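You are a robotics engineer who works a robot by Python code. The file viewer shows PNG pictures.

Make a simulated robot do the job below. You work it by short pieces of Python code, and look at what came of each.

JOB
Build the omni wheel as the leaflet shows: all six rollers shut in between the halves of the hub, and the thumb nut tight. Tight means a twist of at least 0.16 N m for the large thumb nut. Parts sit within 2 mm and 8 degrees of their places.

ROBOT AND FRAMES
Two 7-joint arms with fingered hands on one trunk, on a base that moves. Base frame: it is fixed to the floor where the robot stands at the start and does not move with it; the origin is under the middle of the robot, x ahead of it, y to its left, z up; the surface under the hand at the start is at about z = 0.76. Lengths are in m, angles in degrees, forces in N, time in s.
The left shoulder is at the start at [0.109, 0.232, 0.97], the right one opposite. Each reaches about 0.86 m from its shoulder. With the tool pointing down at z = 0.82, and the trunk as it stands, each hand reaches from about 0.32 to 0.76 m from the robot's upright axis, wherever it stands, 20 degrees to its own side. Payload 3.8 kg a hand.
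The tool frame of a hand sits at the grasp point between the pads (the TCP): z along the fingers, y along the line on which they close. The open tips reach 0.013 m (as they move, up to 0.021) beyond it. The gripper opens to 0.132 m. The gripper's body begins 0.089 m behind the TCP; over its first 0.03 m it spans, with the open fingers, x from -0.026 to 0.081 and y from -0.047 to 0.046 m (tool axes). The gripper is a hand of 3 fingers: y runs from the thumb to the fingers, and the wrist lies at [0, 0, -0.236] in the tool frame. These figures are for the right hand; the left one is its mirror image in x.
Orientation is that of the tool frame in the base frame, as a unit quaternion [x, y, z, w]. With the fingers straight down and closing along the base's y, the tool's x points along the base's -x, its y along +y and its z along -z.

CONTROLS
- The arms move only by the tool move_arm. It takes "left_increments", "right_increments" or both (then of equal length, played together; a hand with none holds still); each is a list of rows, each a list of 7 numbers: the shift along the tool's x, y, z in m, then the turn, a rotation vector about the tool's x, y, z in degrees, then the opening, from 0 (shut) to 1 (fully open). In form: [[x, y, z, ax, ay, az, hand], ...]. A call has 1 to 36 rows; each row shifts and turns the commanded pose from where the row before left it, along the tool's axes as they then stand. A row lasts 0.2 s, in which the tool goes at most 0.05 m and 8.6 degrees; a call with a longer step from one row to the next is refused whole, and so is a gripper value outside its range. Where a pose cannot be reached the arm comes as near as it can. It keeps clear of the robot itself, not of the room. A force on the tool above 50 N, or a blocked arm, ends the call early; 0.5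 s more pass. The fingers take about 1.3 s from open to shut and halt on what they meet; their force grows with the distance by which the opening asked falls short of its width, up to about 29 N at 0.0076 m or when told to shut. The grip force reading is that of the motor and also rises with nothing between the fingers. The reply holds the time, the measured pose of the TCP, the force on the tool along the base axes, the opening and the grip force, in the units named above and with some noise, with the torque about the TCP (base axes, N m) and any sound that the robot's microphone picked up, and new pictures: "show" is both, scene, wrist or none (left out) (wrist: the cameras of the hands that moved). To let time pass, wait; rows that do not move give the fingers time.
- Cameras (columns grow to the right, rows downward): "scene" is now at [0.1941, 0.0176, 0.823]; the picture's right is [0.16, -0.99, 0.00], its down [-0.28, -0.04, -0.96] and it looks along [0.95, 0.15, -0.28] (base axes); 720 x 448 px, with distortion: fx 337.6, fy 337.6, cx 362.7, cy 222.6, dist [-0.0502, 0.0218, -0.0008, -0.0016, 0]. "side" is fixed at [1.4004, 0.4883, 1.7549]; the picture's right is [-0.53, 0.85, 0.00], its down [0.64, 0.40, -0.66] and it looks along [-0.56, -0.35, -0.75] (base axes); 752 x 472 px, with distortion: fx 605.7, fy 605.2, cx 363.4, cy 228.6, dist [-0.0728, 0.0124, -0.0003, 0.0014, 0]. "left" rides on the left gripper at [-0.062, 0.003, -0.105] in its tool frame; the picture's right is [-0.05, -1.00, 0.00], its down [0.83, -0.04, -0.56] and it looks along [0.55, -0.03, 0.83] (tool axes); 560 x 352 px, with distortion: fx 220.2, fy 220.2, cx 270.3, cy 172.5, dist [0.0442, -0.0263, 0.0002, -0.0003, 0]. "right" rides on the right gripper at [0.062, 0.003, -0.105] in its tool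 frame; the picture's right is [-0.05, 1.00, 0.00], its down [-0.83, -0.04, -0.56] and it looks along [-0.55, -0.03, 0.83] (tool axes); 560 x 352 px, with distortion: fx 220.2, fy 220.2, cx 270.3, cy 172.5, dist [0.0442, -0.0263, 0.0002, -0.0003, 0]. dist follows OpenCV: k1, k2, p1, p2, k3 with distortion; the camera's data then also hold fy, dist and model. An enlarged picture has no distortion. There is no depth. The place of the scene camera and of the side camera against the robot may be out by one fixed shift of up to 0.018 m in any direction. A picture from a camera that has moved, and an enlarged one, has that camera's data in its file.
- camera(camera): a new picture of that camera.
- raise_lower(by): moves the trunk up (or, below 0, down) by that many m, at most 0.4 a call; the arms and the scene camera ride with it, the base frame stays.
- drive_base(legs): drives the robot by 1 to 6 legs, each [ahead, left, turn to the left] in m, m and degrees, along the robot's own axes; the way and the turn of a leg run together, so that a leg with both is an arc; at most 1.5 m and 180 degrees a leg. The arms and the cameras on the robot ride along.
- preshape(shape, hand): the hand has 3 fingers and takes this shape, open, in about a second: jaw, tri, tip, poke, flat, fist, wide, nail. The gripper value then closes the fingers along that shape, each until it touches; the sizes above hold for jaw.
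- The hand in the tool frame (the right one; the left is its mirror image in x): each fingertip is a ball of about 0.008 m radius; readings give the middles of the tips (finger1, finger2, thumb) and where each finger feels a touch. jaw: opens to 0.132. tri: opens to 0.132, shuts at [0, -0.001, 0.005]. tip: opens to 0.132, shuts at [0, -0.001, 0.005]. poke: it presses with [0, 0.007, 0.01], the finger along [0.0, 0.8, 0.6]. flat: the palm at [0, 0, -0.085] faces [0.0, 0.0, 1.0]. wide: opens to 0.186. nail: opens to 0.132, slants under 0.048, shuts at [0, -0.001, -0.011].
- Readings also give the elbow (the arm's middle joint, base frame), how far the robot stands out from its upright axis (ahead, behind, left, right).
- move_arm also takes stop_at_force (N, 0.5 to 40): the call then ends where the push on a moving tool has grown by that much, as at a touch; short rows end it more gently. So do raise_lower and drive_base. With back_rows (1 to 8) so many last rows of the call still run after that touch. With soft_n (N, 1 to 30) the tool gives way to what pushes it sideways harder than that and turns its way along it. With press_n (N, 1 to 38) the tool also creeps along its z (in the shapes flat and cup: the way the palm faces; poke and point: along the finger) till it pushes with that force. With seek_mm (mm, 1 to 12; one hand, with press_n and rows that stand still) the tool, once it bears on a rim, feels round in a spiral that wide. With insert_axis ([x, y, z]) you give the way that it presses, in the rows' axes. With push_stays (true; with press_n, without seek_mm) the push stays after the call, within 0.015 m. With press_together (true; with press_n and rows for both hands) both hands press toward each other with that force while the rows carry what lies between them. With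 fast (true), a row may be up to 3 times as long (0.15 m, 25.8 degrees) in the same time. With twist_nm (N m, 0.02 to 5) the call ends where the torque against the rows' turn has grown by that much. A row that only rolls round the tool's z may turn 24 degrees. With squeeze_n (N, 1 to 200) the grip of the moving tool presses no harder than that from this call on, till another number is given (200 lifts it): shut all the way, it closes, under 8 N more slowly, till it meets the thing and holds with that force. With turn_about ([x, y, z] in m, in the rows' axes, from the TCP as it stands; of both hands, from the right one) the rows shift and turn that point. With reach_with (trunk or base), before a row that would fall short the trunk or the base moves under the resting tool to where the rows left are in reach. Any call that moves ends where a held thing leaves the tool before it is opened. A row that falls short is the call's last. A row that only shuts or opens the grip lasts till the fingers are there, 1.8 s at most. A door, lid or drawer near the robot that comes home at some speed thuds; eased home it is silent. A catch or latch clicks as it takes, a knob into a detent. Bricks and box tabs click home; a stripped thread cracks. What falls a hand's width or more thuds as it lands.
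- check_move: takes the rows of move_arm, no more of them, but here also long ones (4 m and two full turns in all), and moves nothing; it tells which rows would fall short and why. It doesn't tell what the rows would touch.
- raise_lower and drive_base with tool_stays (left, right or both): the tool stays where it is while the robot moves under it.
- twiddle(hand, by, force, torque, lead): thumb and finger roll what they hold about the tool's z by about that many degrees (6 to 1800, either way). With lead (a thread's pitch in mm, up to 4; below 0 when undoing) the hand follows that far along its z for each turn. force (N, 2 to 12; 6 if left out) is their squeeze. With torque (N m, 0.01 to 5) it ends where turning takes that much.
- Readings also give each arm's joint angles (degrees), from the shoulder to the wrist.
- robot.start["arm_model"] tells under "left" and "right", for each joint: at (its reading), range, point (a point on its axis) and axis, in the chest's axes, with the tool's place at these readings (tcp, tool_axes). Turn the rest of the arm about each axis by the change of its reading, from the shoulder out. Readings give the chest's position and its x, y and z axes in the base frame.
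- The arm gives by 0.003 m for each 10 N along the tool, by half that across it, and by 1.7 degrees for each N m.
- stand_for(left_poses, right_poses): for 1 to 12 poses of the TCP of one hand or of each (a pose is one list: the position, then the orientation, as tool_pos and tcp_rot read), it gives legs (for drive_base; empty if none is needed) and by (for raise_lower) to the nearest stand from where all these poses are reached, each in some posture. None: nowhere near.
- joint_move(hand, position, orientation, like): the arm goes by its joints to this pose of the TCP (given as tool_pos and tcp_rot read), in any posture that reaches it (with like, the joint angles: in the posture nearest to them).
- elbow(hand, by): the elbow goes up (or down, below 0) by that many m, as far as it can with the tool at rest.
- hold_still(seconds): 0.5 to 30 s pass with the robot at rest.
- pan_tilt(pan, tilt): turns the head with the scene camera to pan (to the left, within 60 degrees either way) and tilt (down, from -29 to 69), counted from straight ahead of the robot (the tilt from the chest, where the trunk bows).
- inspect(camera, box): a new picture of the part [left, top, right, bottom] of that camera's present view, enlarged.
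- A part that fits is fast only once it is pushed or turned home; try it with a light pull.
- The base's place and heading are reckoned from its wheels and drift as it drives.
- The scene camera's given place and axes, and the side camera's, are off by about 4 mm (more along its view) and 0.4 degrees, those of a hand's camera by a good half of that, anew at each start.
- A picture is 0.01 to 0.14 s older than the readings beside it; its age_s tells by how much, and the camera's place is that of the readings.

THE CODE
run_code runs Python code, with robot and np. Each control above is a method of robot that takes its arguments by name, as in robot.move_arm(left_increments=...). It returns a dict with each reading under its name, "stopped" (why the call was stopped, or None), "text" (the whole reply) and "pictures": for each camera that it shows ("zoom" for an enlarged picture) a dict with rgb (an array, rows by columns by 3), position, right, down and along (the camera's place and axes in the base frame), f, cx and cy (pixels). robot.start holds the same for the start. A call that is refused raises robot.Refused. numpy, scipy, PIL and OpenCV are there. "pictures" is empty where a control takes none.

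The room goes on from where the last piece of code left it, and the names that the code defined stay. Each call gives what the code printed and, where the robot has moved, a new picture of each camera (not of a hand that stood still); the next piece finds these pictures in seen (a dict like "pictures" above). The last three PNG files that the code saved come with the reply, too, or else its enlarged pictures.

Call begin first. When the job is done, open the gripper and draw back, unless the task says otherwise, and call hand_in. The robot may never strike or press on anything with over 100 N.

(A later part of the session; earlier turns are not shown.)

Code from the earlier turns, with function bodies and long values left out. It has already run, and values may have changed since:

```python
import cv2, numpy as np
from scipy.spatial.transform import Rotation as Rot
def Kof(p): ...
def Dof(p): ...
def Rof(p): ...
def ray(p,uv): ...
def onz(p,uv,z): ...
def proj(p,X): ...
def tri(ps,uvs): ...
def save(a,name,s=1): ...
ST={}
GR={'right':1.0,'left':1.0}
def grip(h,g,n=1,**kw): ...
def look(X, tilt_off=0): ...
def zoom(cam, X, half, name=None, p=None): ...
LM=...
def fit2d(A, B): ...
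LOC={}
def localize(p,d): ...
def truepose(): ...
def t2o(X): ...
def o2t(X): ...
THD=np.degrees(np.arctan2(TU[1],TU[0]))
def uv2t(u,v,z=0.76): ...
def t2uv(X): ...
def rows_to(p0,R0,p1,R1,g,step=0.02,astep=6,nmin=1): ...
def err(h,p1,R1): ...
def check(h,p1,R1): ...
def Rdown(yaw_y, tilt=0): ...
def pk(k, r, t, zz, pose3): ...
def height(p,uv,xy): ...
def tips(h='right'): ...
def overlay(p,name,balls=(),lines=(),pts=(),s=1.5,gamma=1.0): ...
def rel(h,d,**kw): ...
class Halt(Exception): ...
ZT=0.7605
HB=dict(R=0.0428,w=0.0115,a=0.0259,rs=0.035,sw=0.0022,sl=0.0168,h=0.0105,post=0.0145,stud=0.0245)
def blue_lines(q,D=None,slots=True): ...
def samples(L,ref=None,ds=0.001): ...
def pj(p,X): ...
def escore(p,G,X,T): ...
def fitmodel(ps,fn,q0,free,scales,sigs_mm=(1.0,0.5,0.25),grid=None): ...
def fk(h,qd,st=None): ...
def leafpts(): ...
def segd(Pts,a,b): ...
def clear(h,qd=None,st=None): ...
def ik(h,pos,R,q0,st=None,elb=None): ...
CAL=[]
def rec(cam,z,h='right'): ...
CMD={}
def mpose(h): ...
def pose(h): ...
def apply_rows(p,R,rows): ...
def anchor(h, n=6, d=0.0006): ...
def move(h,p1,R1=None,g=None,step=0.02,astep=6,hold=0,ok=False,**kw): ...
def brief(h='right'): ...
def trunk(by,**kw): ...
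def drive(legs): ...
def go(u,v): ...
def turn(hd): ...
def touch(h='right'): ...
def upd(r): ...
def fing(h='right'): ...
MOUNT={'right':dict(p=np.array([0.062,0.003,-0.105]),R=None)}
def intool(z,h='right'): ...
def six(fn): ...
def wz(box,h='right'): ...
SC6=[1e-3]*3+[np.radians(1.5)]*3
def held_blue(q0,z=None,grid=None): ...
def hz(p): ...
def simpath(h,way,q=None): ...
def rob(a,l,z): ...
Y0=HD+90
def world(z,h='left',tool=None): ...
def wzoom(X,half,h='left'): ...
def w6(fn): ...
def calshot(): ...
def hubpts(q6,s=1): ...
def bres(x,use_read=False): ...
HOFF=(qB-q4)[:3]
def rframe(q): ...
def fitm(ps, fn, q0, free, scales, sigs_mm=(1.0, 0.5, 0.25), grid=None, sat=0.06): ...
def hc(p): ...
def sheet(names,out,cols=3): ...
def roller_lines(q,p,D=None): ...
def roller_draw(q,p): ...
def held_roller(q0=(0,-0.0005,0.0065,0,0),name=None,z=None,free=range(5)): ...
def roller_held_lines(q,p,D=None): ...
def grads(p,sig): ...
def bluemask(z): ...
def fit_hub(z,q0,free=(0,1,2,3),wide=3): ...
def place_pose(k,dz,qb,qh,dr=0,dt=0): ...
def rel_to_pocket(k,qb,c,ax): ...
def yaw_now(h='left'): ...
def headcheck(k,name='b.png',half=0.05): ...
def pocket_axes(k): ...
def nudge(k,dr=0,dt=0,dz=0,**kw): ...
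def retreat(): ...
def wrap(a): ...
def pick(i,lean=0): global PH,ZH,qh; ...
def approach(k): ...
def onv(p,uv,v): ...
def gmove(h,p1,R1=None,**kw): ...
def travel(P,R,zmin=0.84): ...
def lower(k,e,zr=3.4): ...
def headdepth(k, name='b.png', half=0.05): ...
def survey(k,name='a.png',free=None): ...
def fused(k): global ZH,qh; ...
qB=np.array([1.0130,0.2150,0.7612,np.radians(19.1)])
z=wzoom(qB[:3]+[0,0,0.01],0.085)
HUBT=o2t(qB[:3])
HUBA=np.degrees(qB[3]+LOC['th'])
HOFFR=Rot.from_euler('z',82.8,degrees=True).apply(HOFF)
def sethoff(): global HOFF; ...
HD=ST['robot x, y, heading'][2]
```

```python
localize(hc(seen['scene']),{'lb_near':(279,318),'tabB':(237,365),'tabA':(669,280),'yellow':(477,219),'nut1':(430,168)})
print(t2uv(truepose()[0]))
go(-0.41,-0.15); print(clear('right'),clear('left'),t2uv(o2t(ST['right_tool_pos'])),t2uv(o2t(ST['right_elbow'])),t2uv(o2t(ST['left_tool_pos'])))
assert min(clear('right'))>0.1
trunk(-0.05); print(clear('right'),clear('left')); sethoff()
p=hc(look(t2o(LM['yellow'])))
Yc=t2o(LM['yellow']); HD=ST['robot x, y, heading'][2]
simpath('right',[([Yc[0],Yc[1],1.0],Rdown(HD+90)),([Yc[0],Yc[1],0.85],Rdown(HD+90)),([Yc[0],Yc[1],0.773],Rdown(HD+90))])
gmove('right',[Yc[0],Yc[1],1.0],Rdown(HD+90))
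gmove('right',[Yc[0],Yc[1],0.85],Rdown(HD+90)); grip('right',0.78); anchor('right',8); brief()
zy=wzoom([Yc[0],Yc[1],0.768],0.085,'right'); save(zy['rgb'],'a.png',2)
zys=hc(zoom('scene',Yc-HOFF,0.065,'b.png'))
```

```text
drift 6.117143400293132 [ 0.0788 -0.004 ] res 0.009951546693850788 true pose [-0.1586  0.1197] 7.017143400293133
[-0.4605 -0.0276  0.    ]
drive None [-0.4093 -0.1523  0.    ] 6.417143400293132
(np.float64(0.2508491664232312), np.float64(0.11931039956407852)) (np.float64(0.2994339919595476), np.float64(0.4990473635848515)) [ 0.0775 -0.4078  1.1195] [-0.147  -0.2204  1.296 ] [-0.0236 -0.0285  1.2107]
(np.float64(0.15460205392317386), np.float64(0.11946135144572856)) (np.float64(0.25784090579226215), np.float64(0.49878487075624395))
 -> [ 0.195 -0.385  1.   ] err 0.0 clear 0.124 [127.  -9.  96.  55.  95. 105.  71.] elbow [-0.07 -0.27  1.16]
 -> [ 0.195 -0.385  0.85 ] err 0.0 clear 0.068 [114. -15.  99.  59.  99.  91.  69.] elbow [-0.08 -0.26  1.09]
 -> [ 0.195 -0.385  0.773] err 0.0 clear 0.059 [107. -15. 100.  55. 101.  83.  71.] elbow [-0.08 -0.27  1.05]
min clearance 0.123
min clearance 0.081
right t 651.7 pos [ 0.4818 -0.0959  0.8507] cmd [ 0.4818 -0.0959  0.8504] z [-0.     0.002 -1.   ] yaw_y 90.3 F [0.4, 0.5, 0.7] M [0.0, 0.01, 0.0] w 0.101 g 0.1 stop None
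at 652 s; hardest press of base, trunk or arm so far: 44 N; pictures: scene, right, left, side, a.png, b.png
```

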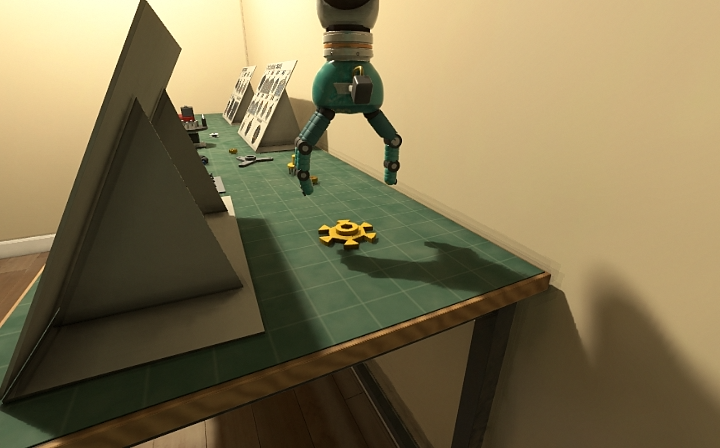

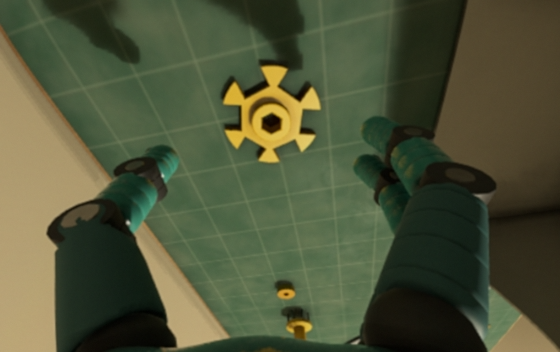

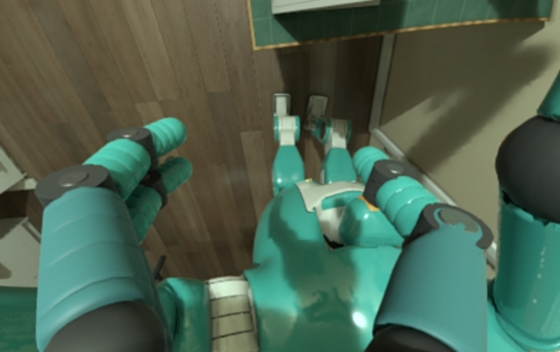

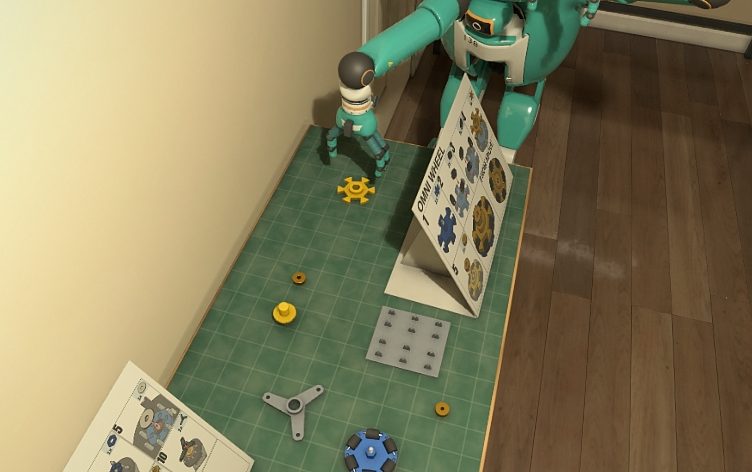

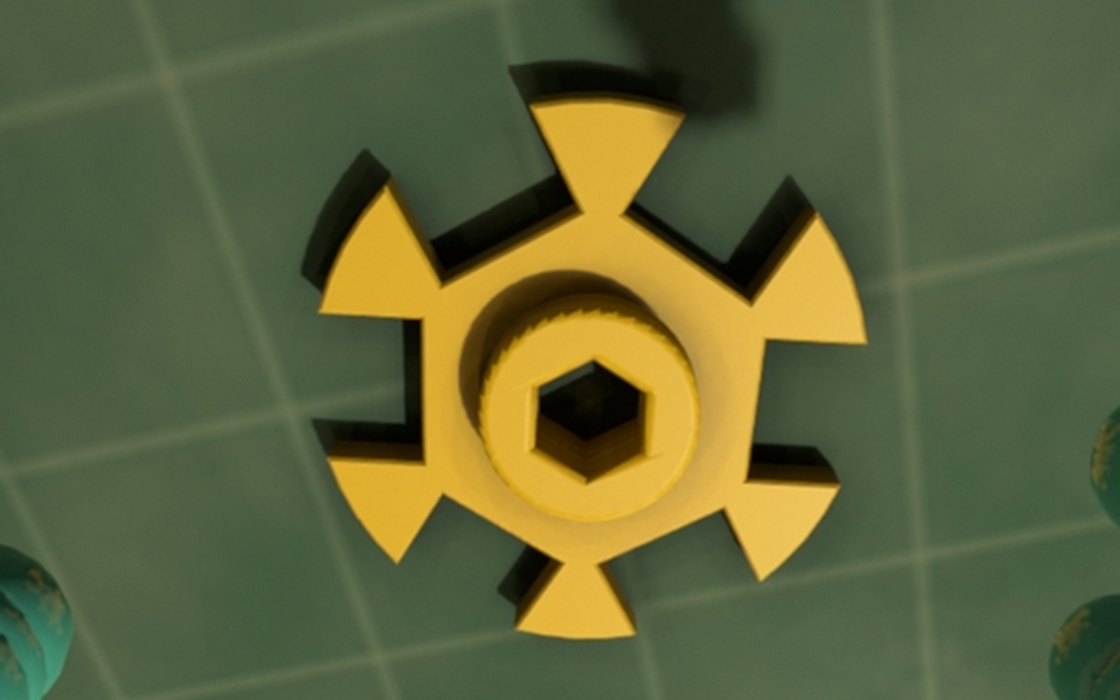

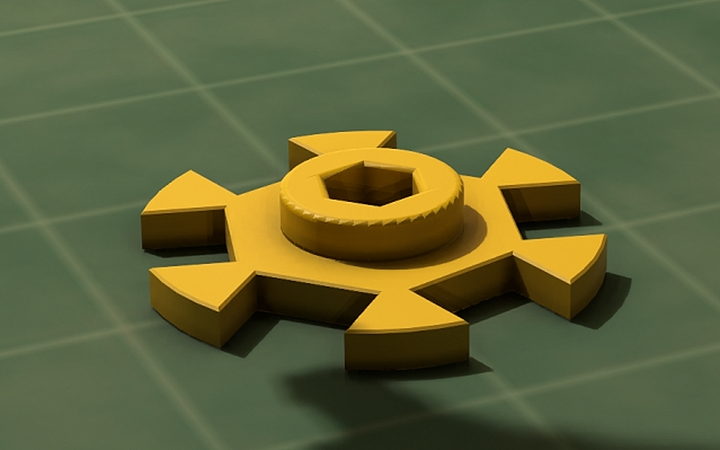

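```python
A=[];b=[];zz=[]
for z in CAL:
    q4,s4=fitmodel([z],blue_lines,z['q4']-[0,0,0.002,0],[0,1,2,3],[1e-3,1e-3,1e-3,np.radians(1.5)],sigs_mm=(0.7,0.4,0.25))
    R=z['tool'][1].as_matrix();A.append(np.c_[np.eye(2),R[:2,:2]]);b.append(q4[:2]);zz.append(q4[2])
A=np.vstack(A);b=np.concatenate(b);x=np.linalg.lstsq(A,b,rcond=None)[0];print(x*1e3,(A@x-b)*1e3,zz)
MOUNT['right']['p']=np.array([0.062-x[2],0.003-x[3],-0.105+(np.mean(zz)-0.7608)]);print(MOUNT['right']['p'])
HY=dict(HB,h=0.0075)
def yellow_lines(q,D=None): return blue_lines(q,D or HY,slots=False)
yellow6=six(yellow_lines)
zy=world(zy,'right')
qY,s=fitmodel([zy],yellow_lines,[Yc[0],Yc[1],ZT,np.radians(28)],[0,1,3],[1e-3,1e-3,np.radians(1.5)],grid=[range(-8,9,2),range(-8,9,2),range(-4,5,2)])
qY,s=fitmodel([zy],yellow_lines,qY,[0,1,2,3],[1e-3,1e-3,1e-3,np.radians(1.5)],sigs_mm=(0.6,0.3,0.2));print(qY,np.degrees(qY[3]),s)
q2,s=fitmodel([zys],yellow_lines,qY,[0,1,2,3],[1e-3,1e-3,1e-3,np.radians(1.5)],sigs_mm=(1.2,0.6,0.3),grid=[range(-6,7,2),range(-6,7,2),[0],[0]]);print(q2,s)
top=onz(zys,[(345,333),(469,324),(220,308),(571,284)],q2[2]+0.0075)
print('thickness',[q2[2]+0.0075-height(zys,uv,t) for uv,t in zip([(345,368),(469,360),(221,346),(571,319)],top)])
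overlay(zy,'a.png',lines=yellow_lines(qY),s=2); overlay(zys,'b.png',lines=yellow_lines(q2))
print('boss top',height(zys,(372,184),q2)-q2[2])
```

```text
[657.0177 -50.029    1.0498  -1.6111] [-0.0302  0.0609  0.4106 -0.1546 -0.6399  0.1342  0.6963 -0.0055 -0.4368 -0.035 ] [np.float64(0.7594455543212351), np.float64(0.7606125707073152), np.float64(0.7615000117941688), np.float64(0.7601048139839277), np.float64(0.7612101364676589)]
[ 0.061   0.0046 -0.1052]
[ 0.491  -0.0937  0.7607  0.4211] 24.127548264607793 0.9784894668410316
[ 0.4863 -0.1012  0.7621  0.4131] 0.872346921857872
thickness [np.float64(0.006710662929223399), np.float64(0.00694373931613268), np.float64(0.007391458610751522), np.float64(0.00690618867461934)]
boss top 0.01551904833465556
at 652 s; hardest press of base, trunk or arm so far: 44 N; pictures: a.png, b.png
```

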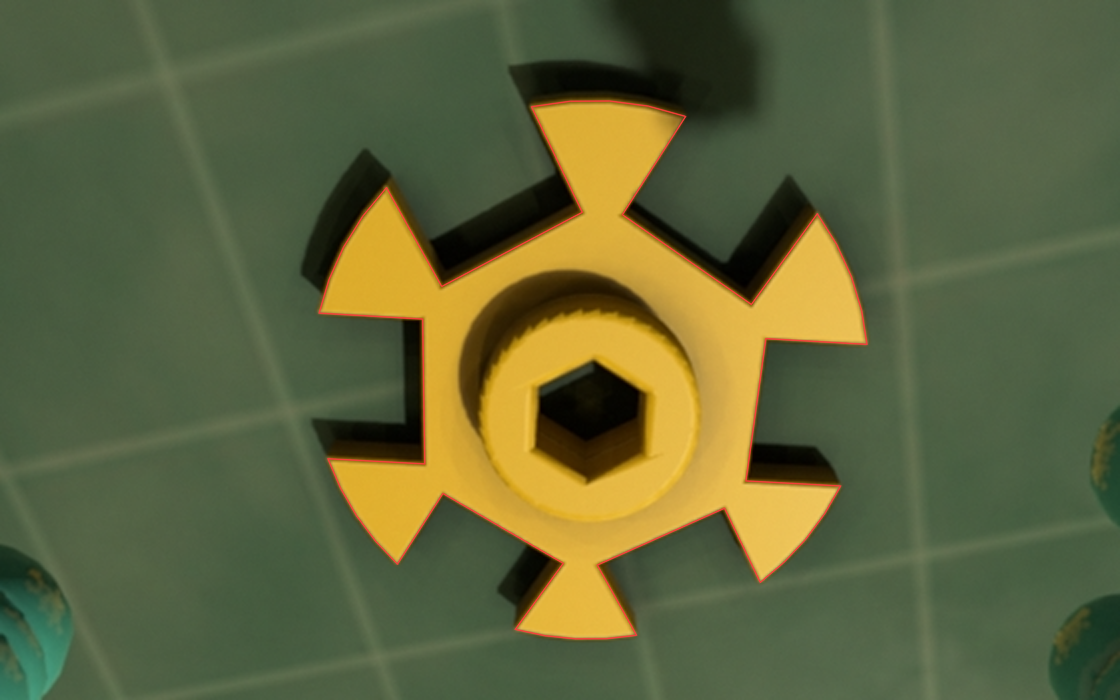

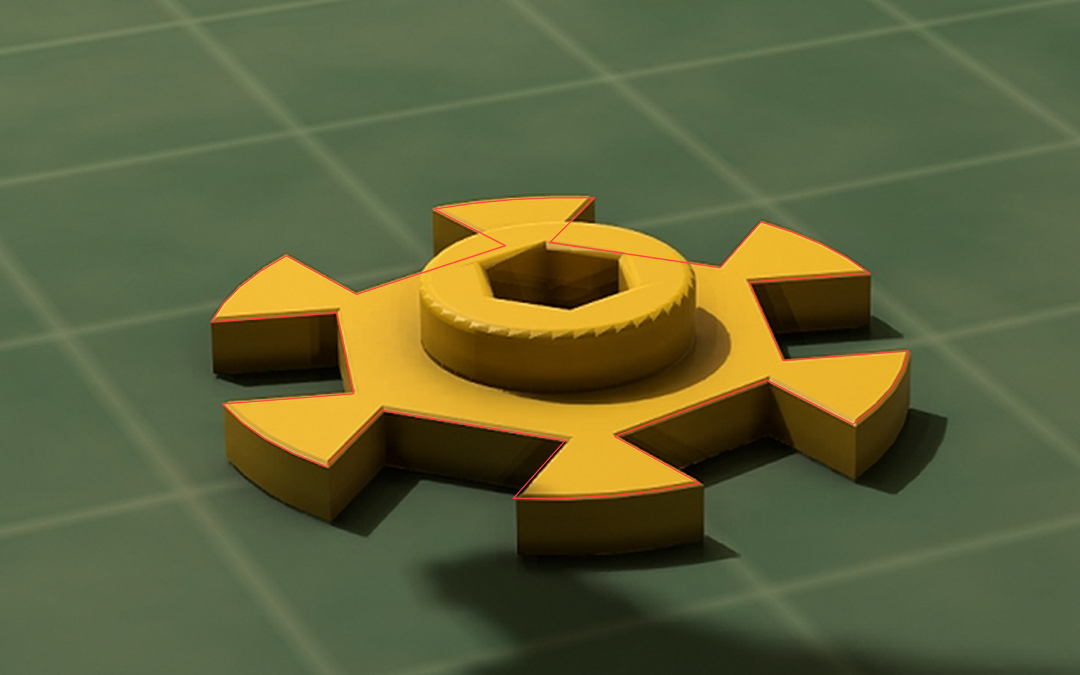

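```python
HY['h']=0.0072;yellow6=six(yellow_lines)
Rg=Rdown(np.degrees(qY[3])+90,0.6)
grip('right',0.715,2)
gmove('right',[qY[0],qY[1],0.80],Rg,hold=1)
gmove('right',[qY[0],qY[1],0.785],Rg,hold=1)
zy=wzoom([qY[0],qY[1],0.768],0.075,'right'); q,s=fitmodel([zy],yellow_lines,qY,[0,1,2,3],[1e-3,1e-3,1e-3,np.radians(1.5)],sigs_mm=(1,0.5,0.25));print(q,s); qY=q
tg=np.array([qY[0],qY[1],0.778])+Rg.apply([0,0.0005,0])
move('right',tg,Rg,step=0.002,stop_at_force=3)
r=move('right',tg-[0,0,0.008],Rg,step=0.0006,stop_at_force=2.5,ok=True); brief(); assert r['stopped']
r=upd(robot.move_arm(right_increments=[[0,0,0,0,0,0,GR['right']]]*5,press_n=3)); brief()
grip('right',0.55,1,squeeze_n=9,press_n=3); grip('right',0.55,3); brief(); fing()
def held_yellow(q0,name=None):
    z=intool(wz([150,60,390,210]))
    q,s=fitmodel([z],yellow6,q0,range(6),SC6,sigs_mm=(1,0.5,0.25,0.25))
    print('t',ST['time_s'],'yellow in hand',(q[:3]*1e3).round(2),np.degrees(q[3:]).round(2),'s %.2f'%s,'w',ST['right_width'])
    if name: overlay(z,name,lines=yellow6(q),s=2)
    return q
qy=held_yellow([0,-0.0005,0.013,0,0,0])
rel('right',[0,0,0.006],step=0.002); fing(); qy=held_yellow(qy)
for i in range(2): upd(robot.hold_still(seconds=8)); qy=held_yellow(qy,'b.png')
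fing(); zoom('scene',qY[:3]+[0,0,0.012]-HOFF,0.075,'a.png')
```

```text
min clearance 0.071
min clearance 0.068
[ 0.4911 -0.0931  0.761   0.4242] 0.9680761174215643
STOPPED stopped in row 11 (right hand): the force on the tool changed by as much as was asked; the commanded pose now lies on the row's line, as far along as the tool got
right t 659.5 pos [ 0.49   -0.0949  0.774 ] cmd None z [-0.004  0.007 -1.   ] yaw_y 113.8 F [1.0, -0.3, 0.1] M [-0.02, 0.01, 0.03] w 0.0928 g 0.1 stop stopped in row 11 (right hand): the force on the tool changed by as much as was asked; the commanded pose now lies on the row's line, as far along as the tool got
right t 660.8 pos [ 0.4902 -0.0948  0.7738] cmd None z [-0.004  0.007 -1.   ] yaw_y 113.9 F [-0.4, 0.3, 3.5] M [0.06, 0.09, 0.03] w 0.0934 g 0.0 stop None
right t 662.2 pos [ 0.4913 -0.0931  0.7728] cmd None z [-0.002  0.01  -1.   ] yaw_y 113.9 F [-0.8, 0.6, 4.7] M [0.08, 0.04, 0.02] w 0.0792 g 9.3 stop None
  w 0.0792 g 9.3 tips [[12.1, 46.6, 4.9], [-11.4, 47.3, 4.6], [0.3, -51.3, 3.7]] touch [[0.0113, 0.0444, 0.0084], [-0.0103, 0.0422, 0.0096], [-0.0009, -0.0441, 0.006]]
t 662.2 yellow in hand [ 1.08 -1.2  13.02] [ 0.36 -0.23  0.21] s 0.89 w 0.0792
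  w 0.0788 g 9.2 tips [[12.1, 46.6, 4.9], [-11.8, 46.1, 5.5], [0.3, -51.3, 3.7]] touch [[0.0099, 0.0413, 0.0073], [-0.0091, 0.0402, 0.0067], [0.0, -0.0446, 0.0075]]
t 663.4 yellow in hand [ 0.48 -1.7  14.29] [0.19 0.06 0.06] s 0.89 w 0.0788
t 671.4 yellow in hand [ 0.49 -1.7  14.3 ] [0.19 0.07 0.06] s 0.89 w 0.0788
t 679.4 yellow in hand [ 0.49 -1.7  14.3 ] [0.2  0.05 0.06] s 0.89 w 0.0788
  w 0.0788 g 8.8 tips [[12.1, 46.6, 4.9], [-11.8, 46.1, 5.5], [0.3, -51.3, 3.7]] touch [[0.0098, 0.0408, 0.0064], [-0.0096, 0.0413, 0.0071], [-0.0004, -0.0452, 0.0061]]
at 679 s; hardest press of base, trunk or arm so far: 44 N; pictures: scene, right, side, b.png, a.png
```

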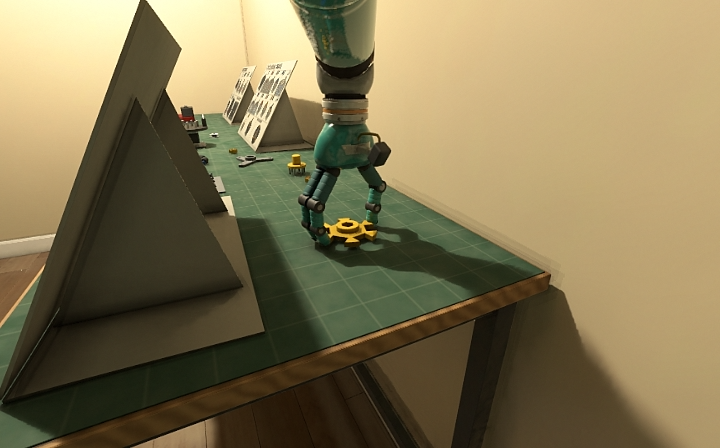

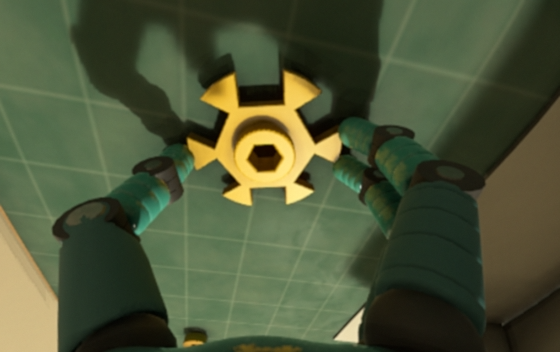

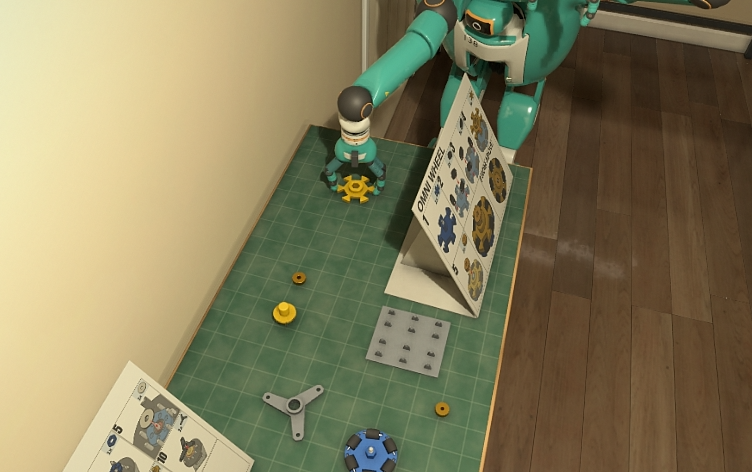

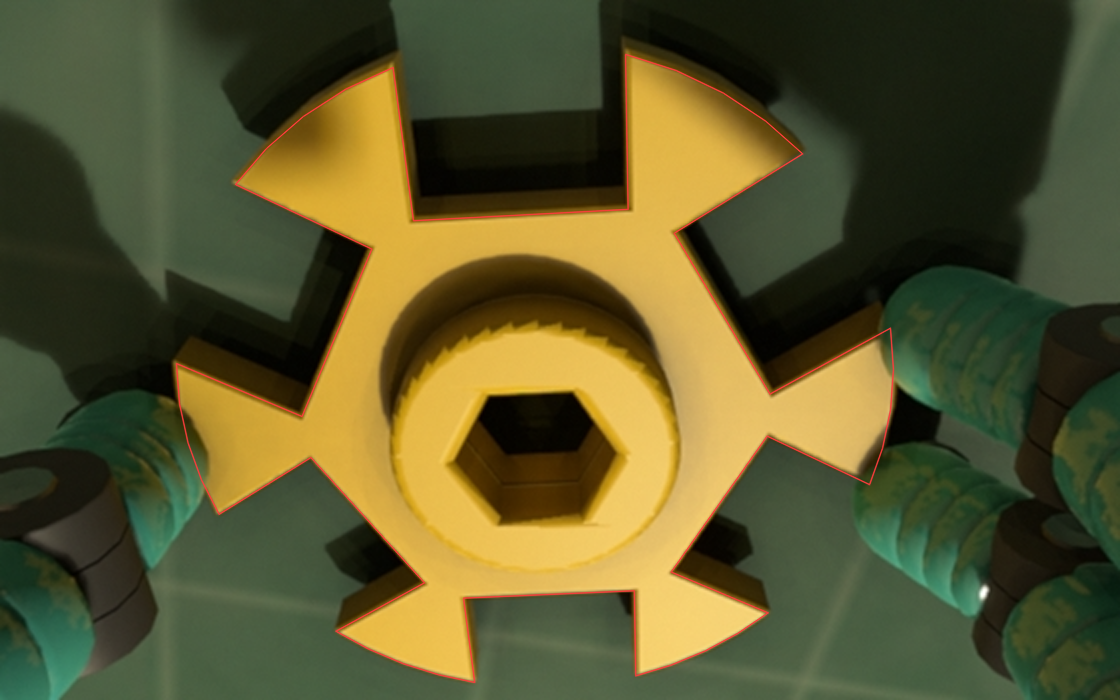

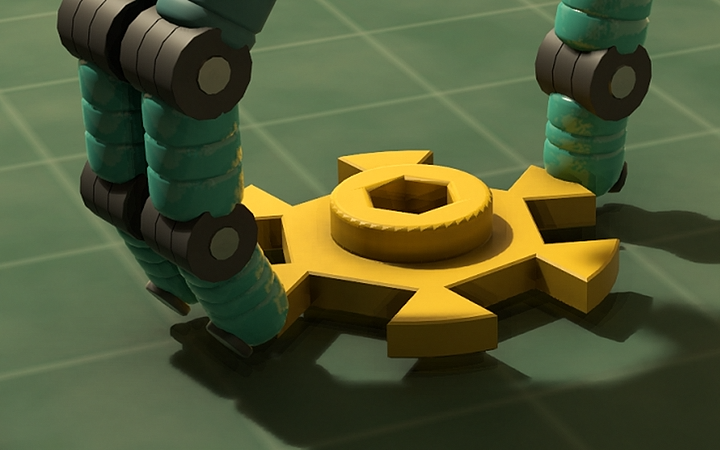

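```python
rel('right',[0,0,0.006],step=0.003)
for d in ([0,0.012,0],[0.012,0,0],[0,0,-0.012],[0,0.012,-0.008]):
    r=upd(robot.move_arm(right_increments=[[*map(float,s*np.array(d)),0,0,0,GR['right']] for s in(1,-1)*6])); print(r['stopped']); qy=held_yellow(qy)
    if r['stopped']: raise Halt()
for i in range(2): upd(robot.hold_still(seconds=20)); qy=held_yellow(qy)
fing()
```

```text
None
t 683.3 yellow in hand [ 0.51 -1.71 14.27] [0.11 0.14 0.08] s 0.88 w 0.0787
None
t 686.1 yellow in hand [ 0.52 -1.71 14.31] [0.09 0.25 0.08] s 0.88 w 0.0787
None
t 688.9 yellow in hand [ 0.5  -1.74 14.39] [0.08 0.23 0.1 ] s 0.88 w 0.0787
None
t 692.0 yellow in hand [ 0.49 -1.78 14.45] [0.05 0.31 0.07] s 0.88 w 0.0786
t 712.0 yellow in hand [ 0.57 -1.75 14.36] [-0.19  0.51  0.09] s 0.88 w 0.0786
t 732.0 yellow in hand [ 0.46 -1.8  14.52] [0.11 0.23 0.1 ] s 0.88 w 0.0786
  w 0.0786 g 8.6 tips [[12.1, 46.6, 4.9], [-11.8, 46.1, 5.5], [0.3, -51.3, 3.7]] touch [[0.0092, 0.0415, 0.0069], [-0.0092, 0.0405, 0.0068], [-0.0002, -0.0452, 0.0074]]
at 732 s; hardest press of base, trunk or arm so far: 44 N; pictures: scene, right, side, 957_zoom.png, 959_zoom.png, 961_zoom.png
```

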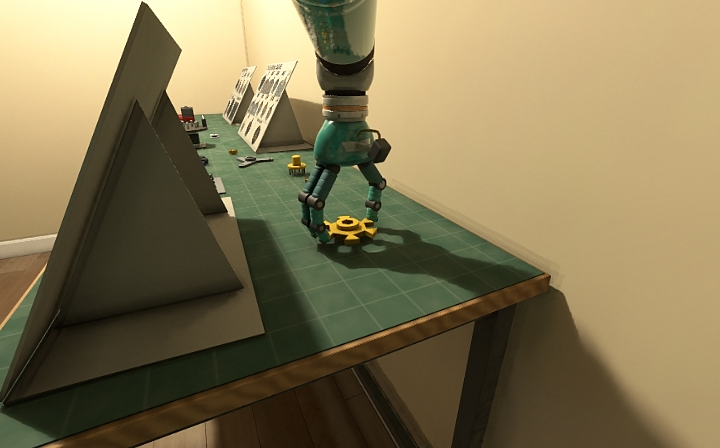

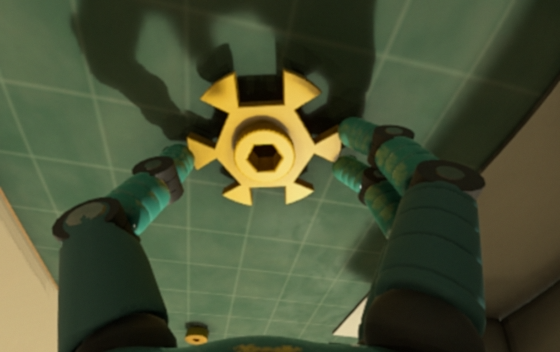

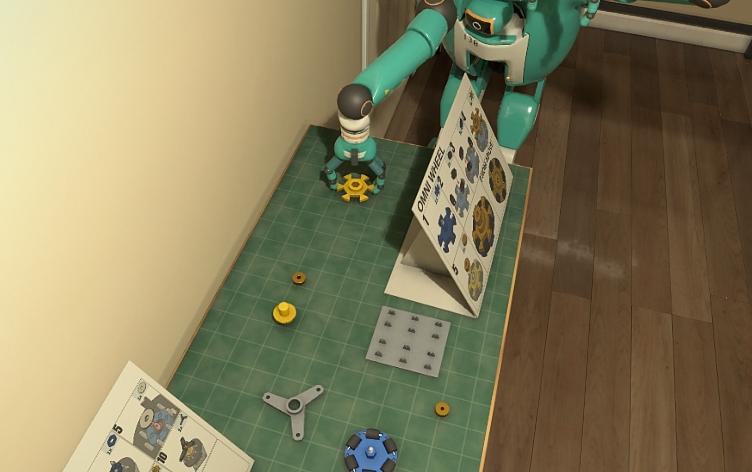

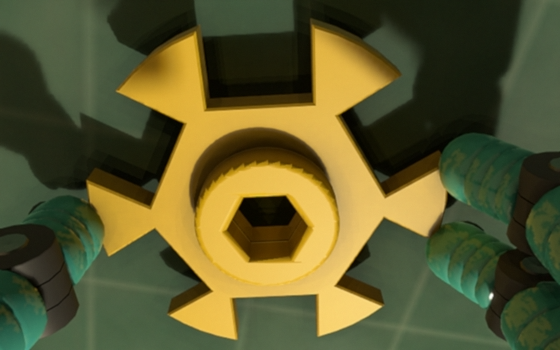

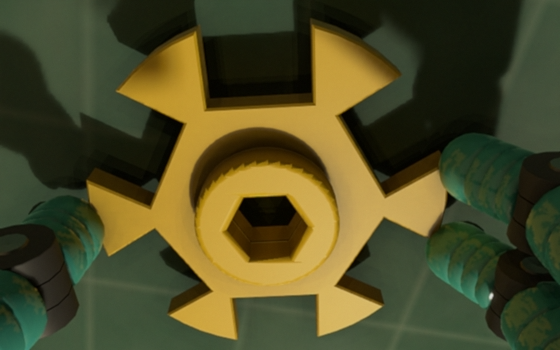

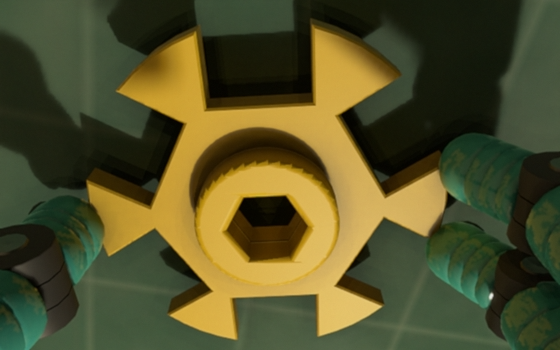

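```python
p,R=pose('right'); HD=ST['robot x, y, heading'][2]
gmove('right',p+[0,0,0.06],R,step=0.01); trunk(0.05)
p,R=pose('right')
gmove('right',[p[0]-0.02,p[1],1.0],Rdown(HD+90,0.6),step=0.012,seg=0.05)
gmove('right',rob(0.53,-0.19,1.10),Rdown(HD+90,0.6),step=0.012,seg=0.05); qy=held_yellow(qy); print(ST['right_joint angles'])
assert qy[2]<0.0152
go(-0.42,0.62); qy=held_yellow(qy)
go(0.5,0.66); qy=held_yellow(qy)
turn(THD-90); qy=held_yellow(qy)
go(0.9,0.58)
r=upd(robot.pan_tilt(pan=-5,tilt=30)); sethoff()
```

```text
min clearance 0.074
min clearance 0.141
min clearance 0.103
t 743.2 yellow in hand [ 0.7  -1.77 14.39] [-0.09  0.48  0.25] s 0.80 w 0.0781
[136.0, -14.0, 116.3, 81.1, 74.7, 98.5, 51.7]
drive None [-0.4225  0.6087  0.    ] 6.417143400293132
t 750.3 yellow in hand [ 0.42 -1.99 14.74] [0.37 0.45 0.08] s 0.89 w 0.0781
drive None [0.5045 0.645  0.    ] 4.917143400293132
t 755.5 yellow in hand [ 1.1  -1.93 14.12] [-0.09  0.68  0.1 ] s 0.74 w 0.078
drive stopped in leg 1: the held thing left the tool; the commanded pose is now the measured one [0.5004 0.6444 0.    ] -20.082856599706865
Traceback (most recent call last):
  File "code84", line 10, in <module>
    turn(THD-90); qy=held_yellow(qy)
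    ~~~~^^^^^^^^
  File "code29", line 46, in turn
    def turn(hd): return drive([[0,0,float(hd-truepose()[1])]])
                         ~~~~~^^^^^^^^^^^^^^^^^^^^^^^^^^^^^^^^^
  File "code29", line 41, in drive
    if r['stopped']: raise Halt(r['stopped'])
                     ^^^^^^^^^^^^^^^^^^^^^^^^
Halt: stopped in leg 1: the held thing left the tool; the commanded pose is now the measured one
at 759 s; hardest press of base, trunk or arm so far: 44 N; pictures: scene, right, left, side, 972_zoom.png, 974_zoom.png, 976_zoom.png
```

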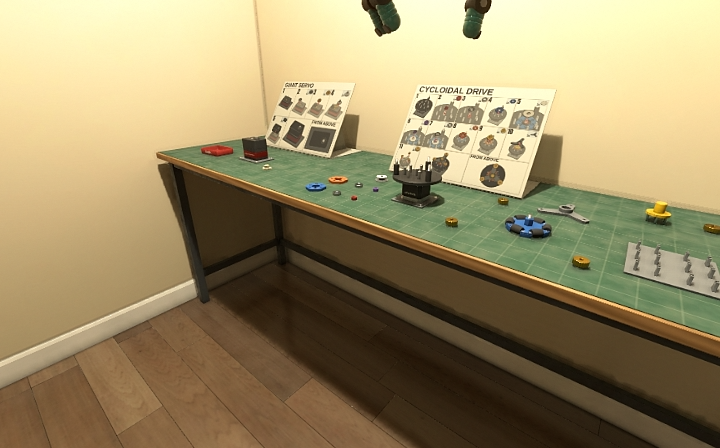

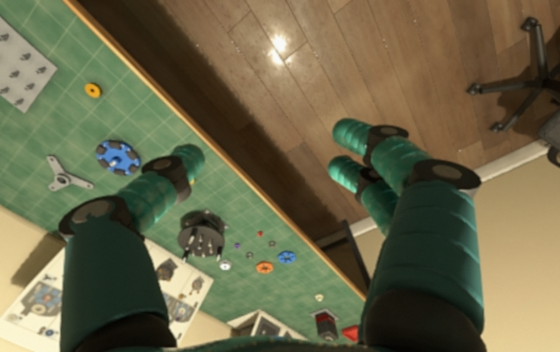

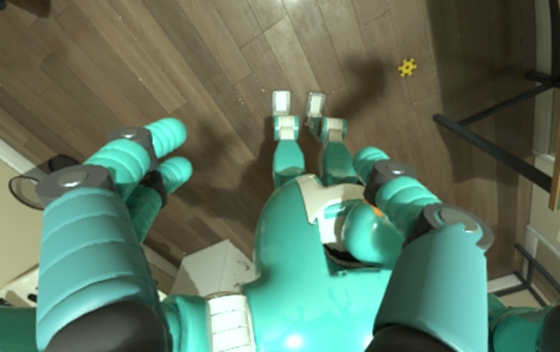

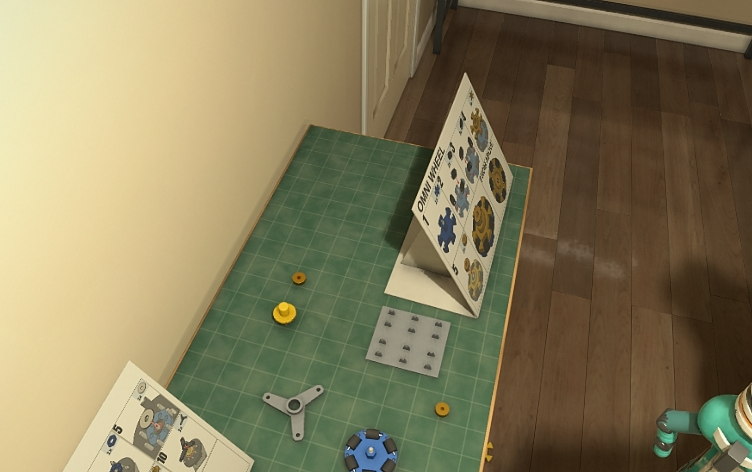

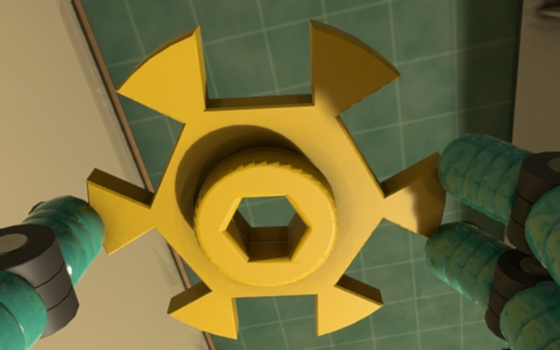

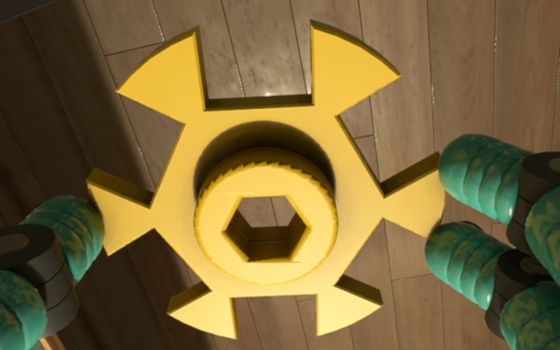

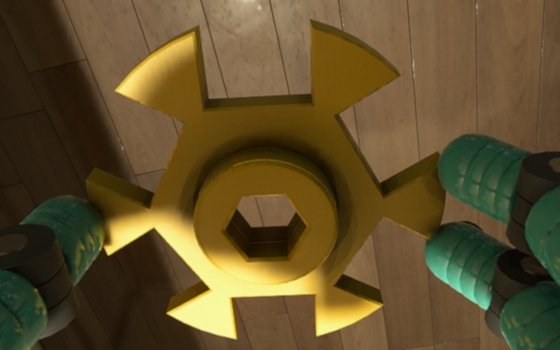

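```python
pl=seen['left']; Yf=onz(pl,(407.5,68),0.008); print(Yf,t2uv(o2t(Yf)),t2uv(truepose()[0]),truepose()[1])
zl=zoom('left',Yf,0.12,'a.png',pl)
zl=zoom('left',Yf,0.5,'c.png',pl)
upd(robot.hold_still(seconds=1))
p=look(Yf); zs=zoom('scene',Yf,0.09,'b.png',p)
print(ST['trunk travel left (down, up)'],ST['chest position'])
```

```text
[0.6037 0.3481 0.008 ] [0.3875 0.0358 0.008 ] [0.5004 0.6444 0.    ] -20.082856599706865
[-0.459, 0.023] [0.6201, 0.9671, 1.1637]
at 762 s; hardest press of base, trunk or arm so far: 44 N; pictures: scene, side, a.png, c.png, b.png
```

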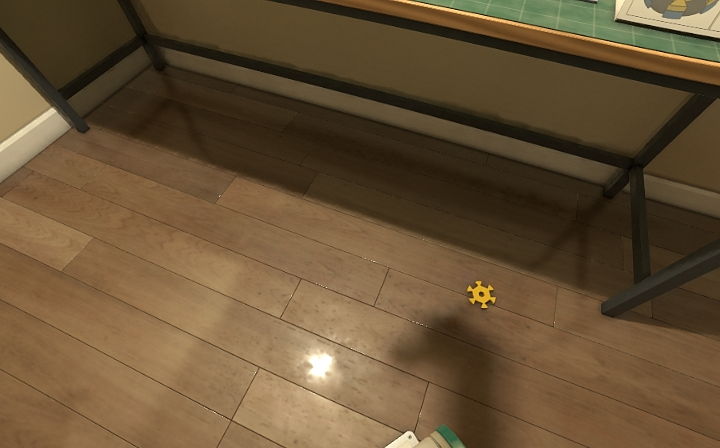

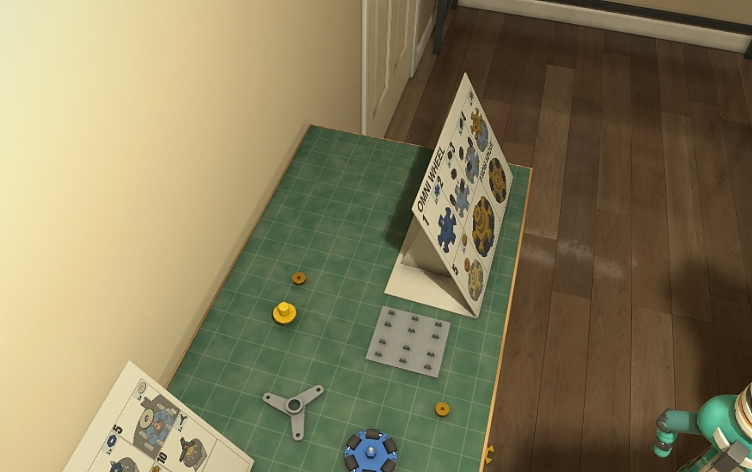

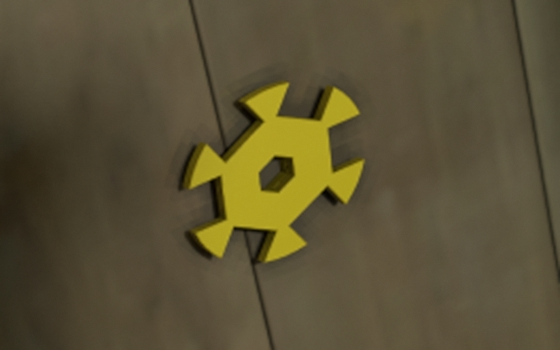

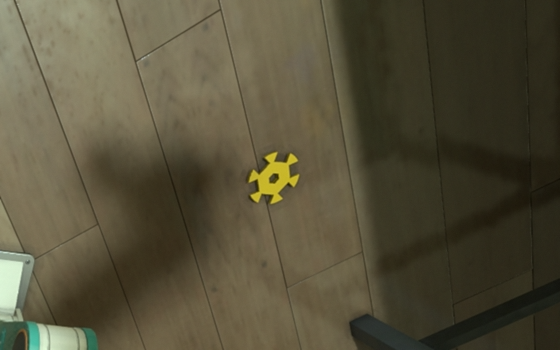

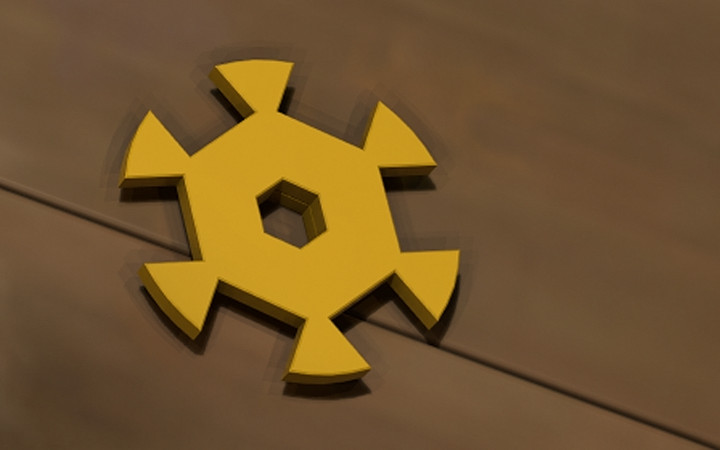

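```python
grip('right',0.75)
turn(THD-90); go(0.25,0.88)
r=upd(robot.pan_tilt(pan=0,tilt=35)); sethoff()
print(ST['stands out'])
```

```text
drive None [0.5023 0.6469 0.    ] -76.48285659970686
drive None [0.2504 0.8791 0.    ] -76.58285659970687
[0.581, 0.28, 0.5, 0.319]
at 770 s; hardest press of base, trunk or arm so far: 44 N; pictures: scene, right, left, side
```

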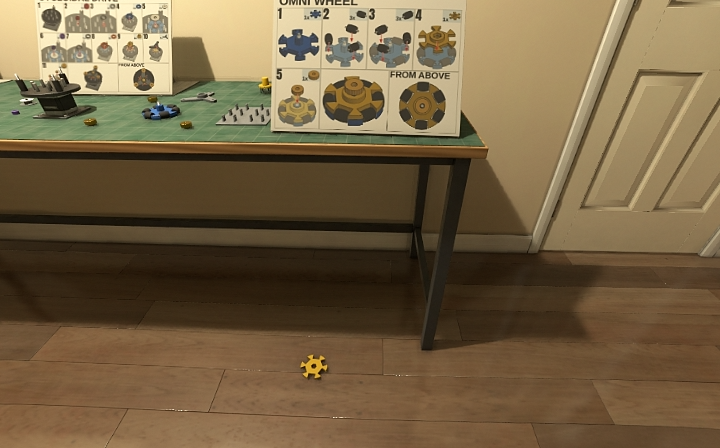

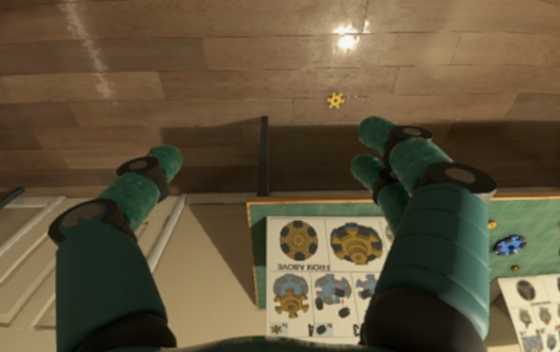

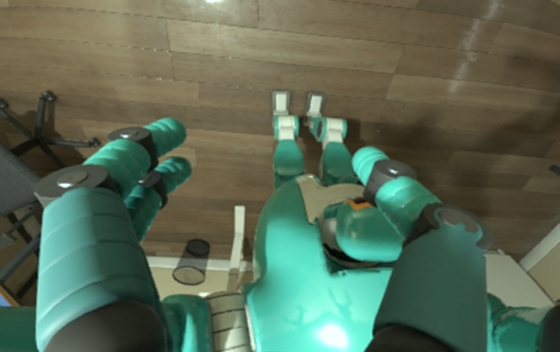

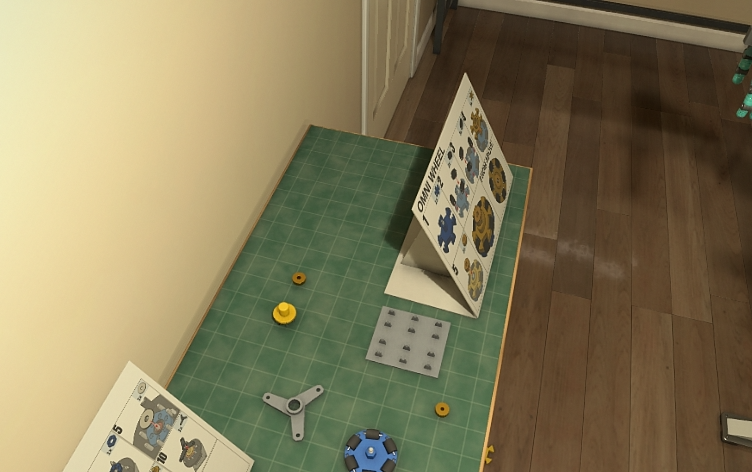

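```python
p=hc(seen['scene'])
localize(p,{'lb_far':(271,131),'lb_near':(461,137),'tabB':(488,149),'nut2':(186,123),'nut3':(90,120)})
Yf=onz(p,(314,366),0.015); print(Yf,t2uv(o2t(Yf)),t2uv(truepose()[0]),'leg',t2uv(o2t(onz(p,(421,349),0))))
HD=ST['robot x, y, heading'][2]
Pp=rob(0.36,-0.22,1.12);Rr_=Rdown(HD-90)
q,e=ik('right',Pp,Rr_,[119,67,-51,109,-53,110,-7]);print(q.round(0),e,t2uv(o2t(fk('right',q)[0][3])),ST['left_joint angles'])
r=upd(robot.joint_move(hand='right',position=Pp.tolist(),orientation=Rr_.as_quat().tolist(),like=q.tolist())); CMD.clear(); brief(); print(ST['right_joint angles'],ST['stands out'])
```

```text
drift 11.876384715724171 [ 0.1454 -0.0333] res 0.020667959219250243 true pose [0.2317 1.1684] -70.82361528427583
[0.5924 0.3526 0.015 ] [0.4049 0.0593 0.015 ] [0.1947 0.8795 0.    ] leg [ 0.047 -0.037  0.   ]
[103.  79. -55. 120. -64. 104. -20.] 0.0012723005153405667 [-0.2685  0.6098  1.2713] [113.9, 68.1, -51.2, 107.4, -57.7, 115.3, -13.7]
Traceback (most recent call last):
  File "code87", line 8, in <module>
    r=upd(robot.joint_move(hand='right',position=Pp.tolist(),orientation=Rr_.as_quat().tolist(),like=q.tolist())); CMD.clear(); brief(); print(ST['right_joint angles'],ST['stands out'])
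          ~~~~~~~~~~~~~~~~^^^^^^^^^^^^^^^^^^^^^^^^^^^^^^^^^^^^^^^^^^^^^^^^^^^^^^^^^^^^^^^^^^^^^^^^^^^^^^^^^^^^^^
Refused: it found no way there; nothing moved
at 770 s; hardest press of base, trunk or arm so far: 44 N; pictures: scene, side
```

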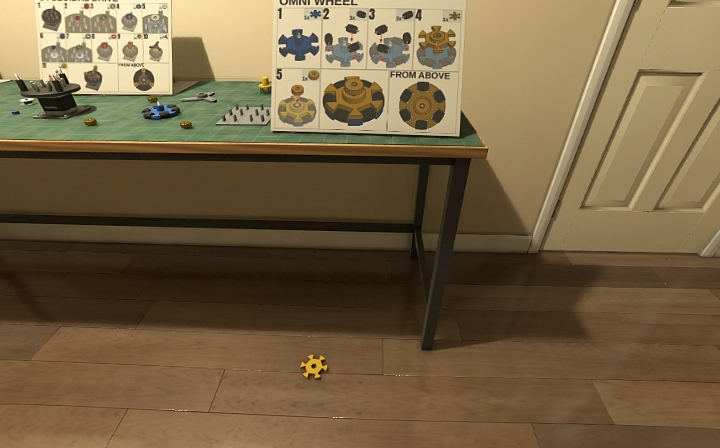

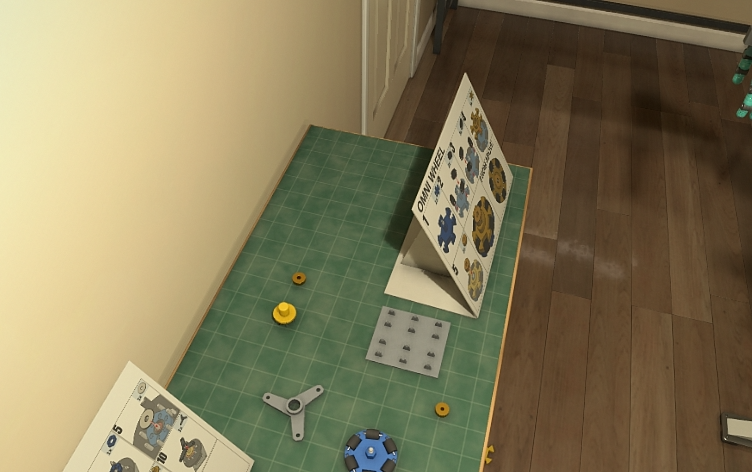

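```python
q0=np.array(ST['right_joint angles']);q1=q.copy()
def torob(X):
    x,y,hd=ST['robot x, y, heading'];return Rot.from_euler('z',-hd,degrees=True).apply(np.array(X)-[x,y,0])
qa=np.array([115,25,100,40,60,85,40.]);qb=np.array([112,45,20,40,5,80,15.]);qc=np.array([110,55,-55,50,-55,85,-10.])
way=[]
for a,b,n in((q0,qa,2),(qa,qb,3),(qb,qc,3),(qc,q1,3)):
    for i in range(1,n+1):
        qq=a+(b-a)*i/n;P,R=fk('right',qq);way.append((qq,P[7],Rot.from_matrix(R)))
        print(qq.round(0),'tcp',torob(P[7]).round(2),'wrist',torob(P[5]).round(2),'elbow',torob(P[3]).round(2),'tcp uv',t2uv(o2t(P[7])).round(2))
```

```text
[126.   6. 108.  61.  67.  92.  46.] tcp [ 0.59 -0.37  1.12] wrist [ 0.58 -0.31  1.35] elbow [ 0.34 -0.15  1.28] tcp uv [-0.13  0.27  1.12]
[115.  25. 100.  40.  60.  85.  40.] tcp [ 0.58 -0.56  1.13] wrist [ 0.6  -0.44  1.33] elbow [ 0.36 -0.27  1.26] tcp uv [-0.32  0.26  1.13]
[114.  32.  73.  40.  42.  83.  32.] tcp [ 0.45 -0.67  1.34] wrist [ 0.55 -0.47  1.42] elbow [ 0.35 -0.3   1.27] tcp uv [-0.44  0.39  1.34]
[113.  38.  47.  40.  23.  82.  23.] tcp [ 0.34 -0.61  1.55] wrist [ 0.51 -0.47  1.48] elbow [ 0.34 -0.33  1.29] tcp uv [-0.39  0.5   1.55]
[112.  45.  20.  40.   5.  80.  15.] tcp [ 0.33 -0.43  1.68] wrist [ 0.5  -0.44  1.52] elbow [ 0.33 -0.35  1.29] tcp uv [-0.21  0.52  1.68]
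[111.  48.  -5.  43. -15.  82.   7.] tcp [ 0.41 -0.22  1.65] wrist [ 0.51 -0.39  1.52] elbow [ 0.33 -0.35  1.29] tcp uv [0.01 0.46 1.65]
[111.  52. -30.  47. -35.  83.  -2.] tcp [ 0.53 -0.1   1.49] wrist [ 0.54 -0.34  1.49] elbow [ 0.33 -0.36  1.29] tcp uv [0.13 0.35 1.49]
[110.  55. -55.  50. -55.  85. -10.] tcp [ 0.63 -0.13  1.27] wrist [ 0.58 -0.31  1.42] elbow [ 0.32 -0.37  1.28] tcp uv [0.1  0.25 1.27]
[108.  63. -55.  73. -58.  91. -13.] tcp [ 0.54 -0.14  1.23] wrist [ 0.52 -0.27  1.42] elbow [ 0.3  -0.41  1.27] tcp uv [0.09 0.33 1.23]
[105.  71. -55.  97. -61.  98. -16.] tcp [ 0.45 -0.17  1.17] wrist [ 0.45 -0.24  1.4 ] elbow [ 0.27 -0.45  1.27] tcp uv [0.06 0.42 1.17]
[103.  79. -55. 120. -64. 104. -20.] tcp [ 0.36 -0.22  1.12] wrist [ 0.36 -0.22  1.36] elbow [ 0.24 -0.48  1.27] tcp uv [-0.    0.51  1.12]
at 770 s; hardest press of base, trunk or arm so far: 44 N; pictures: none, as the robot has not moved
```

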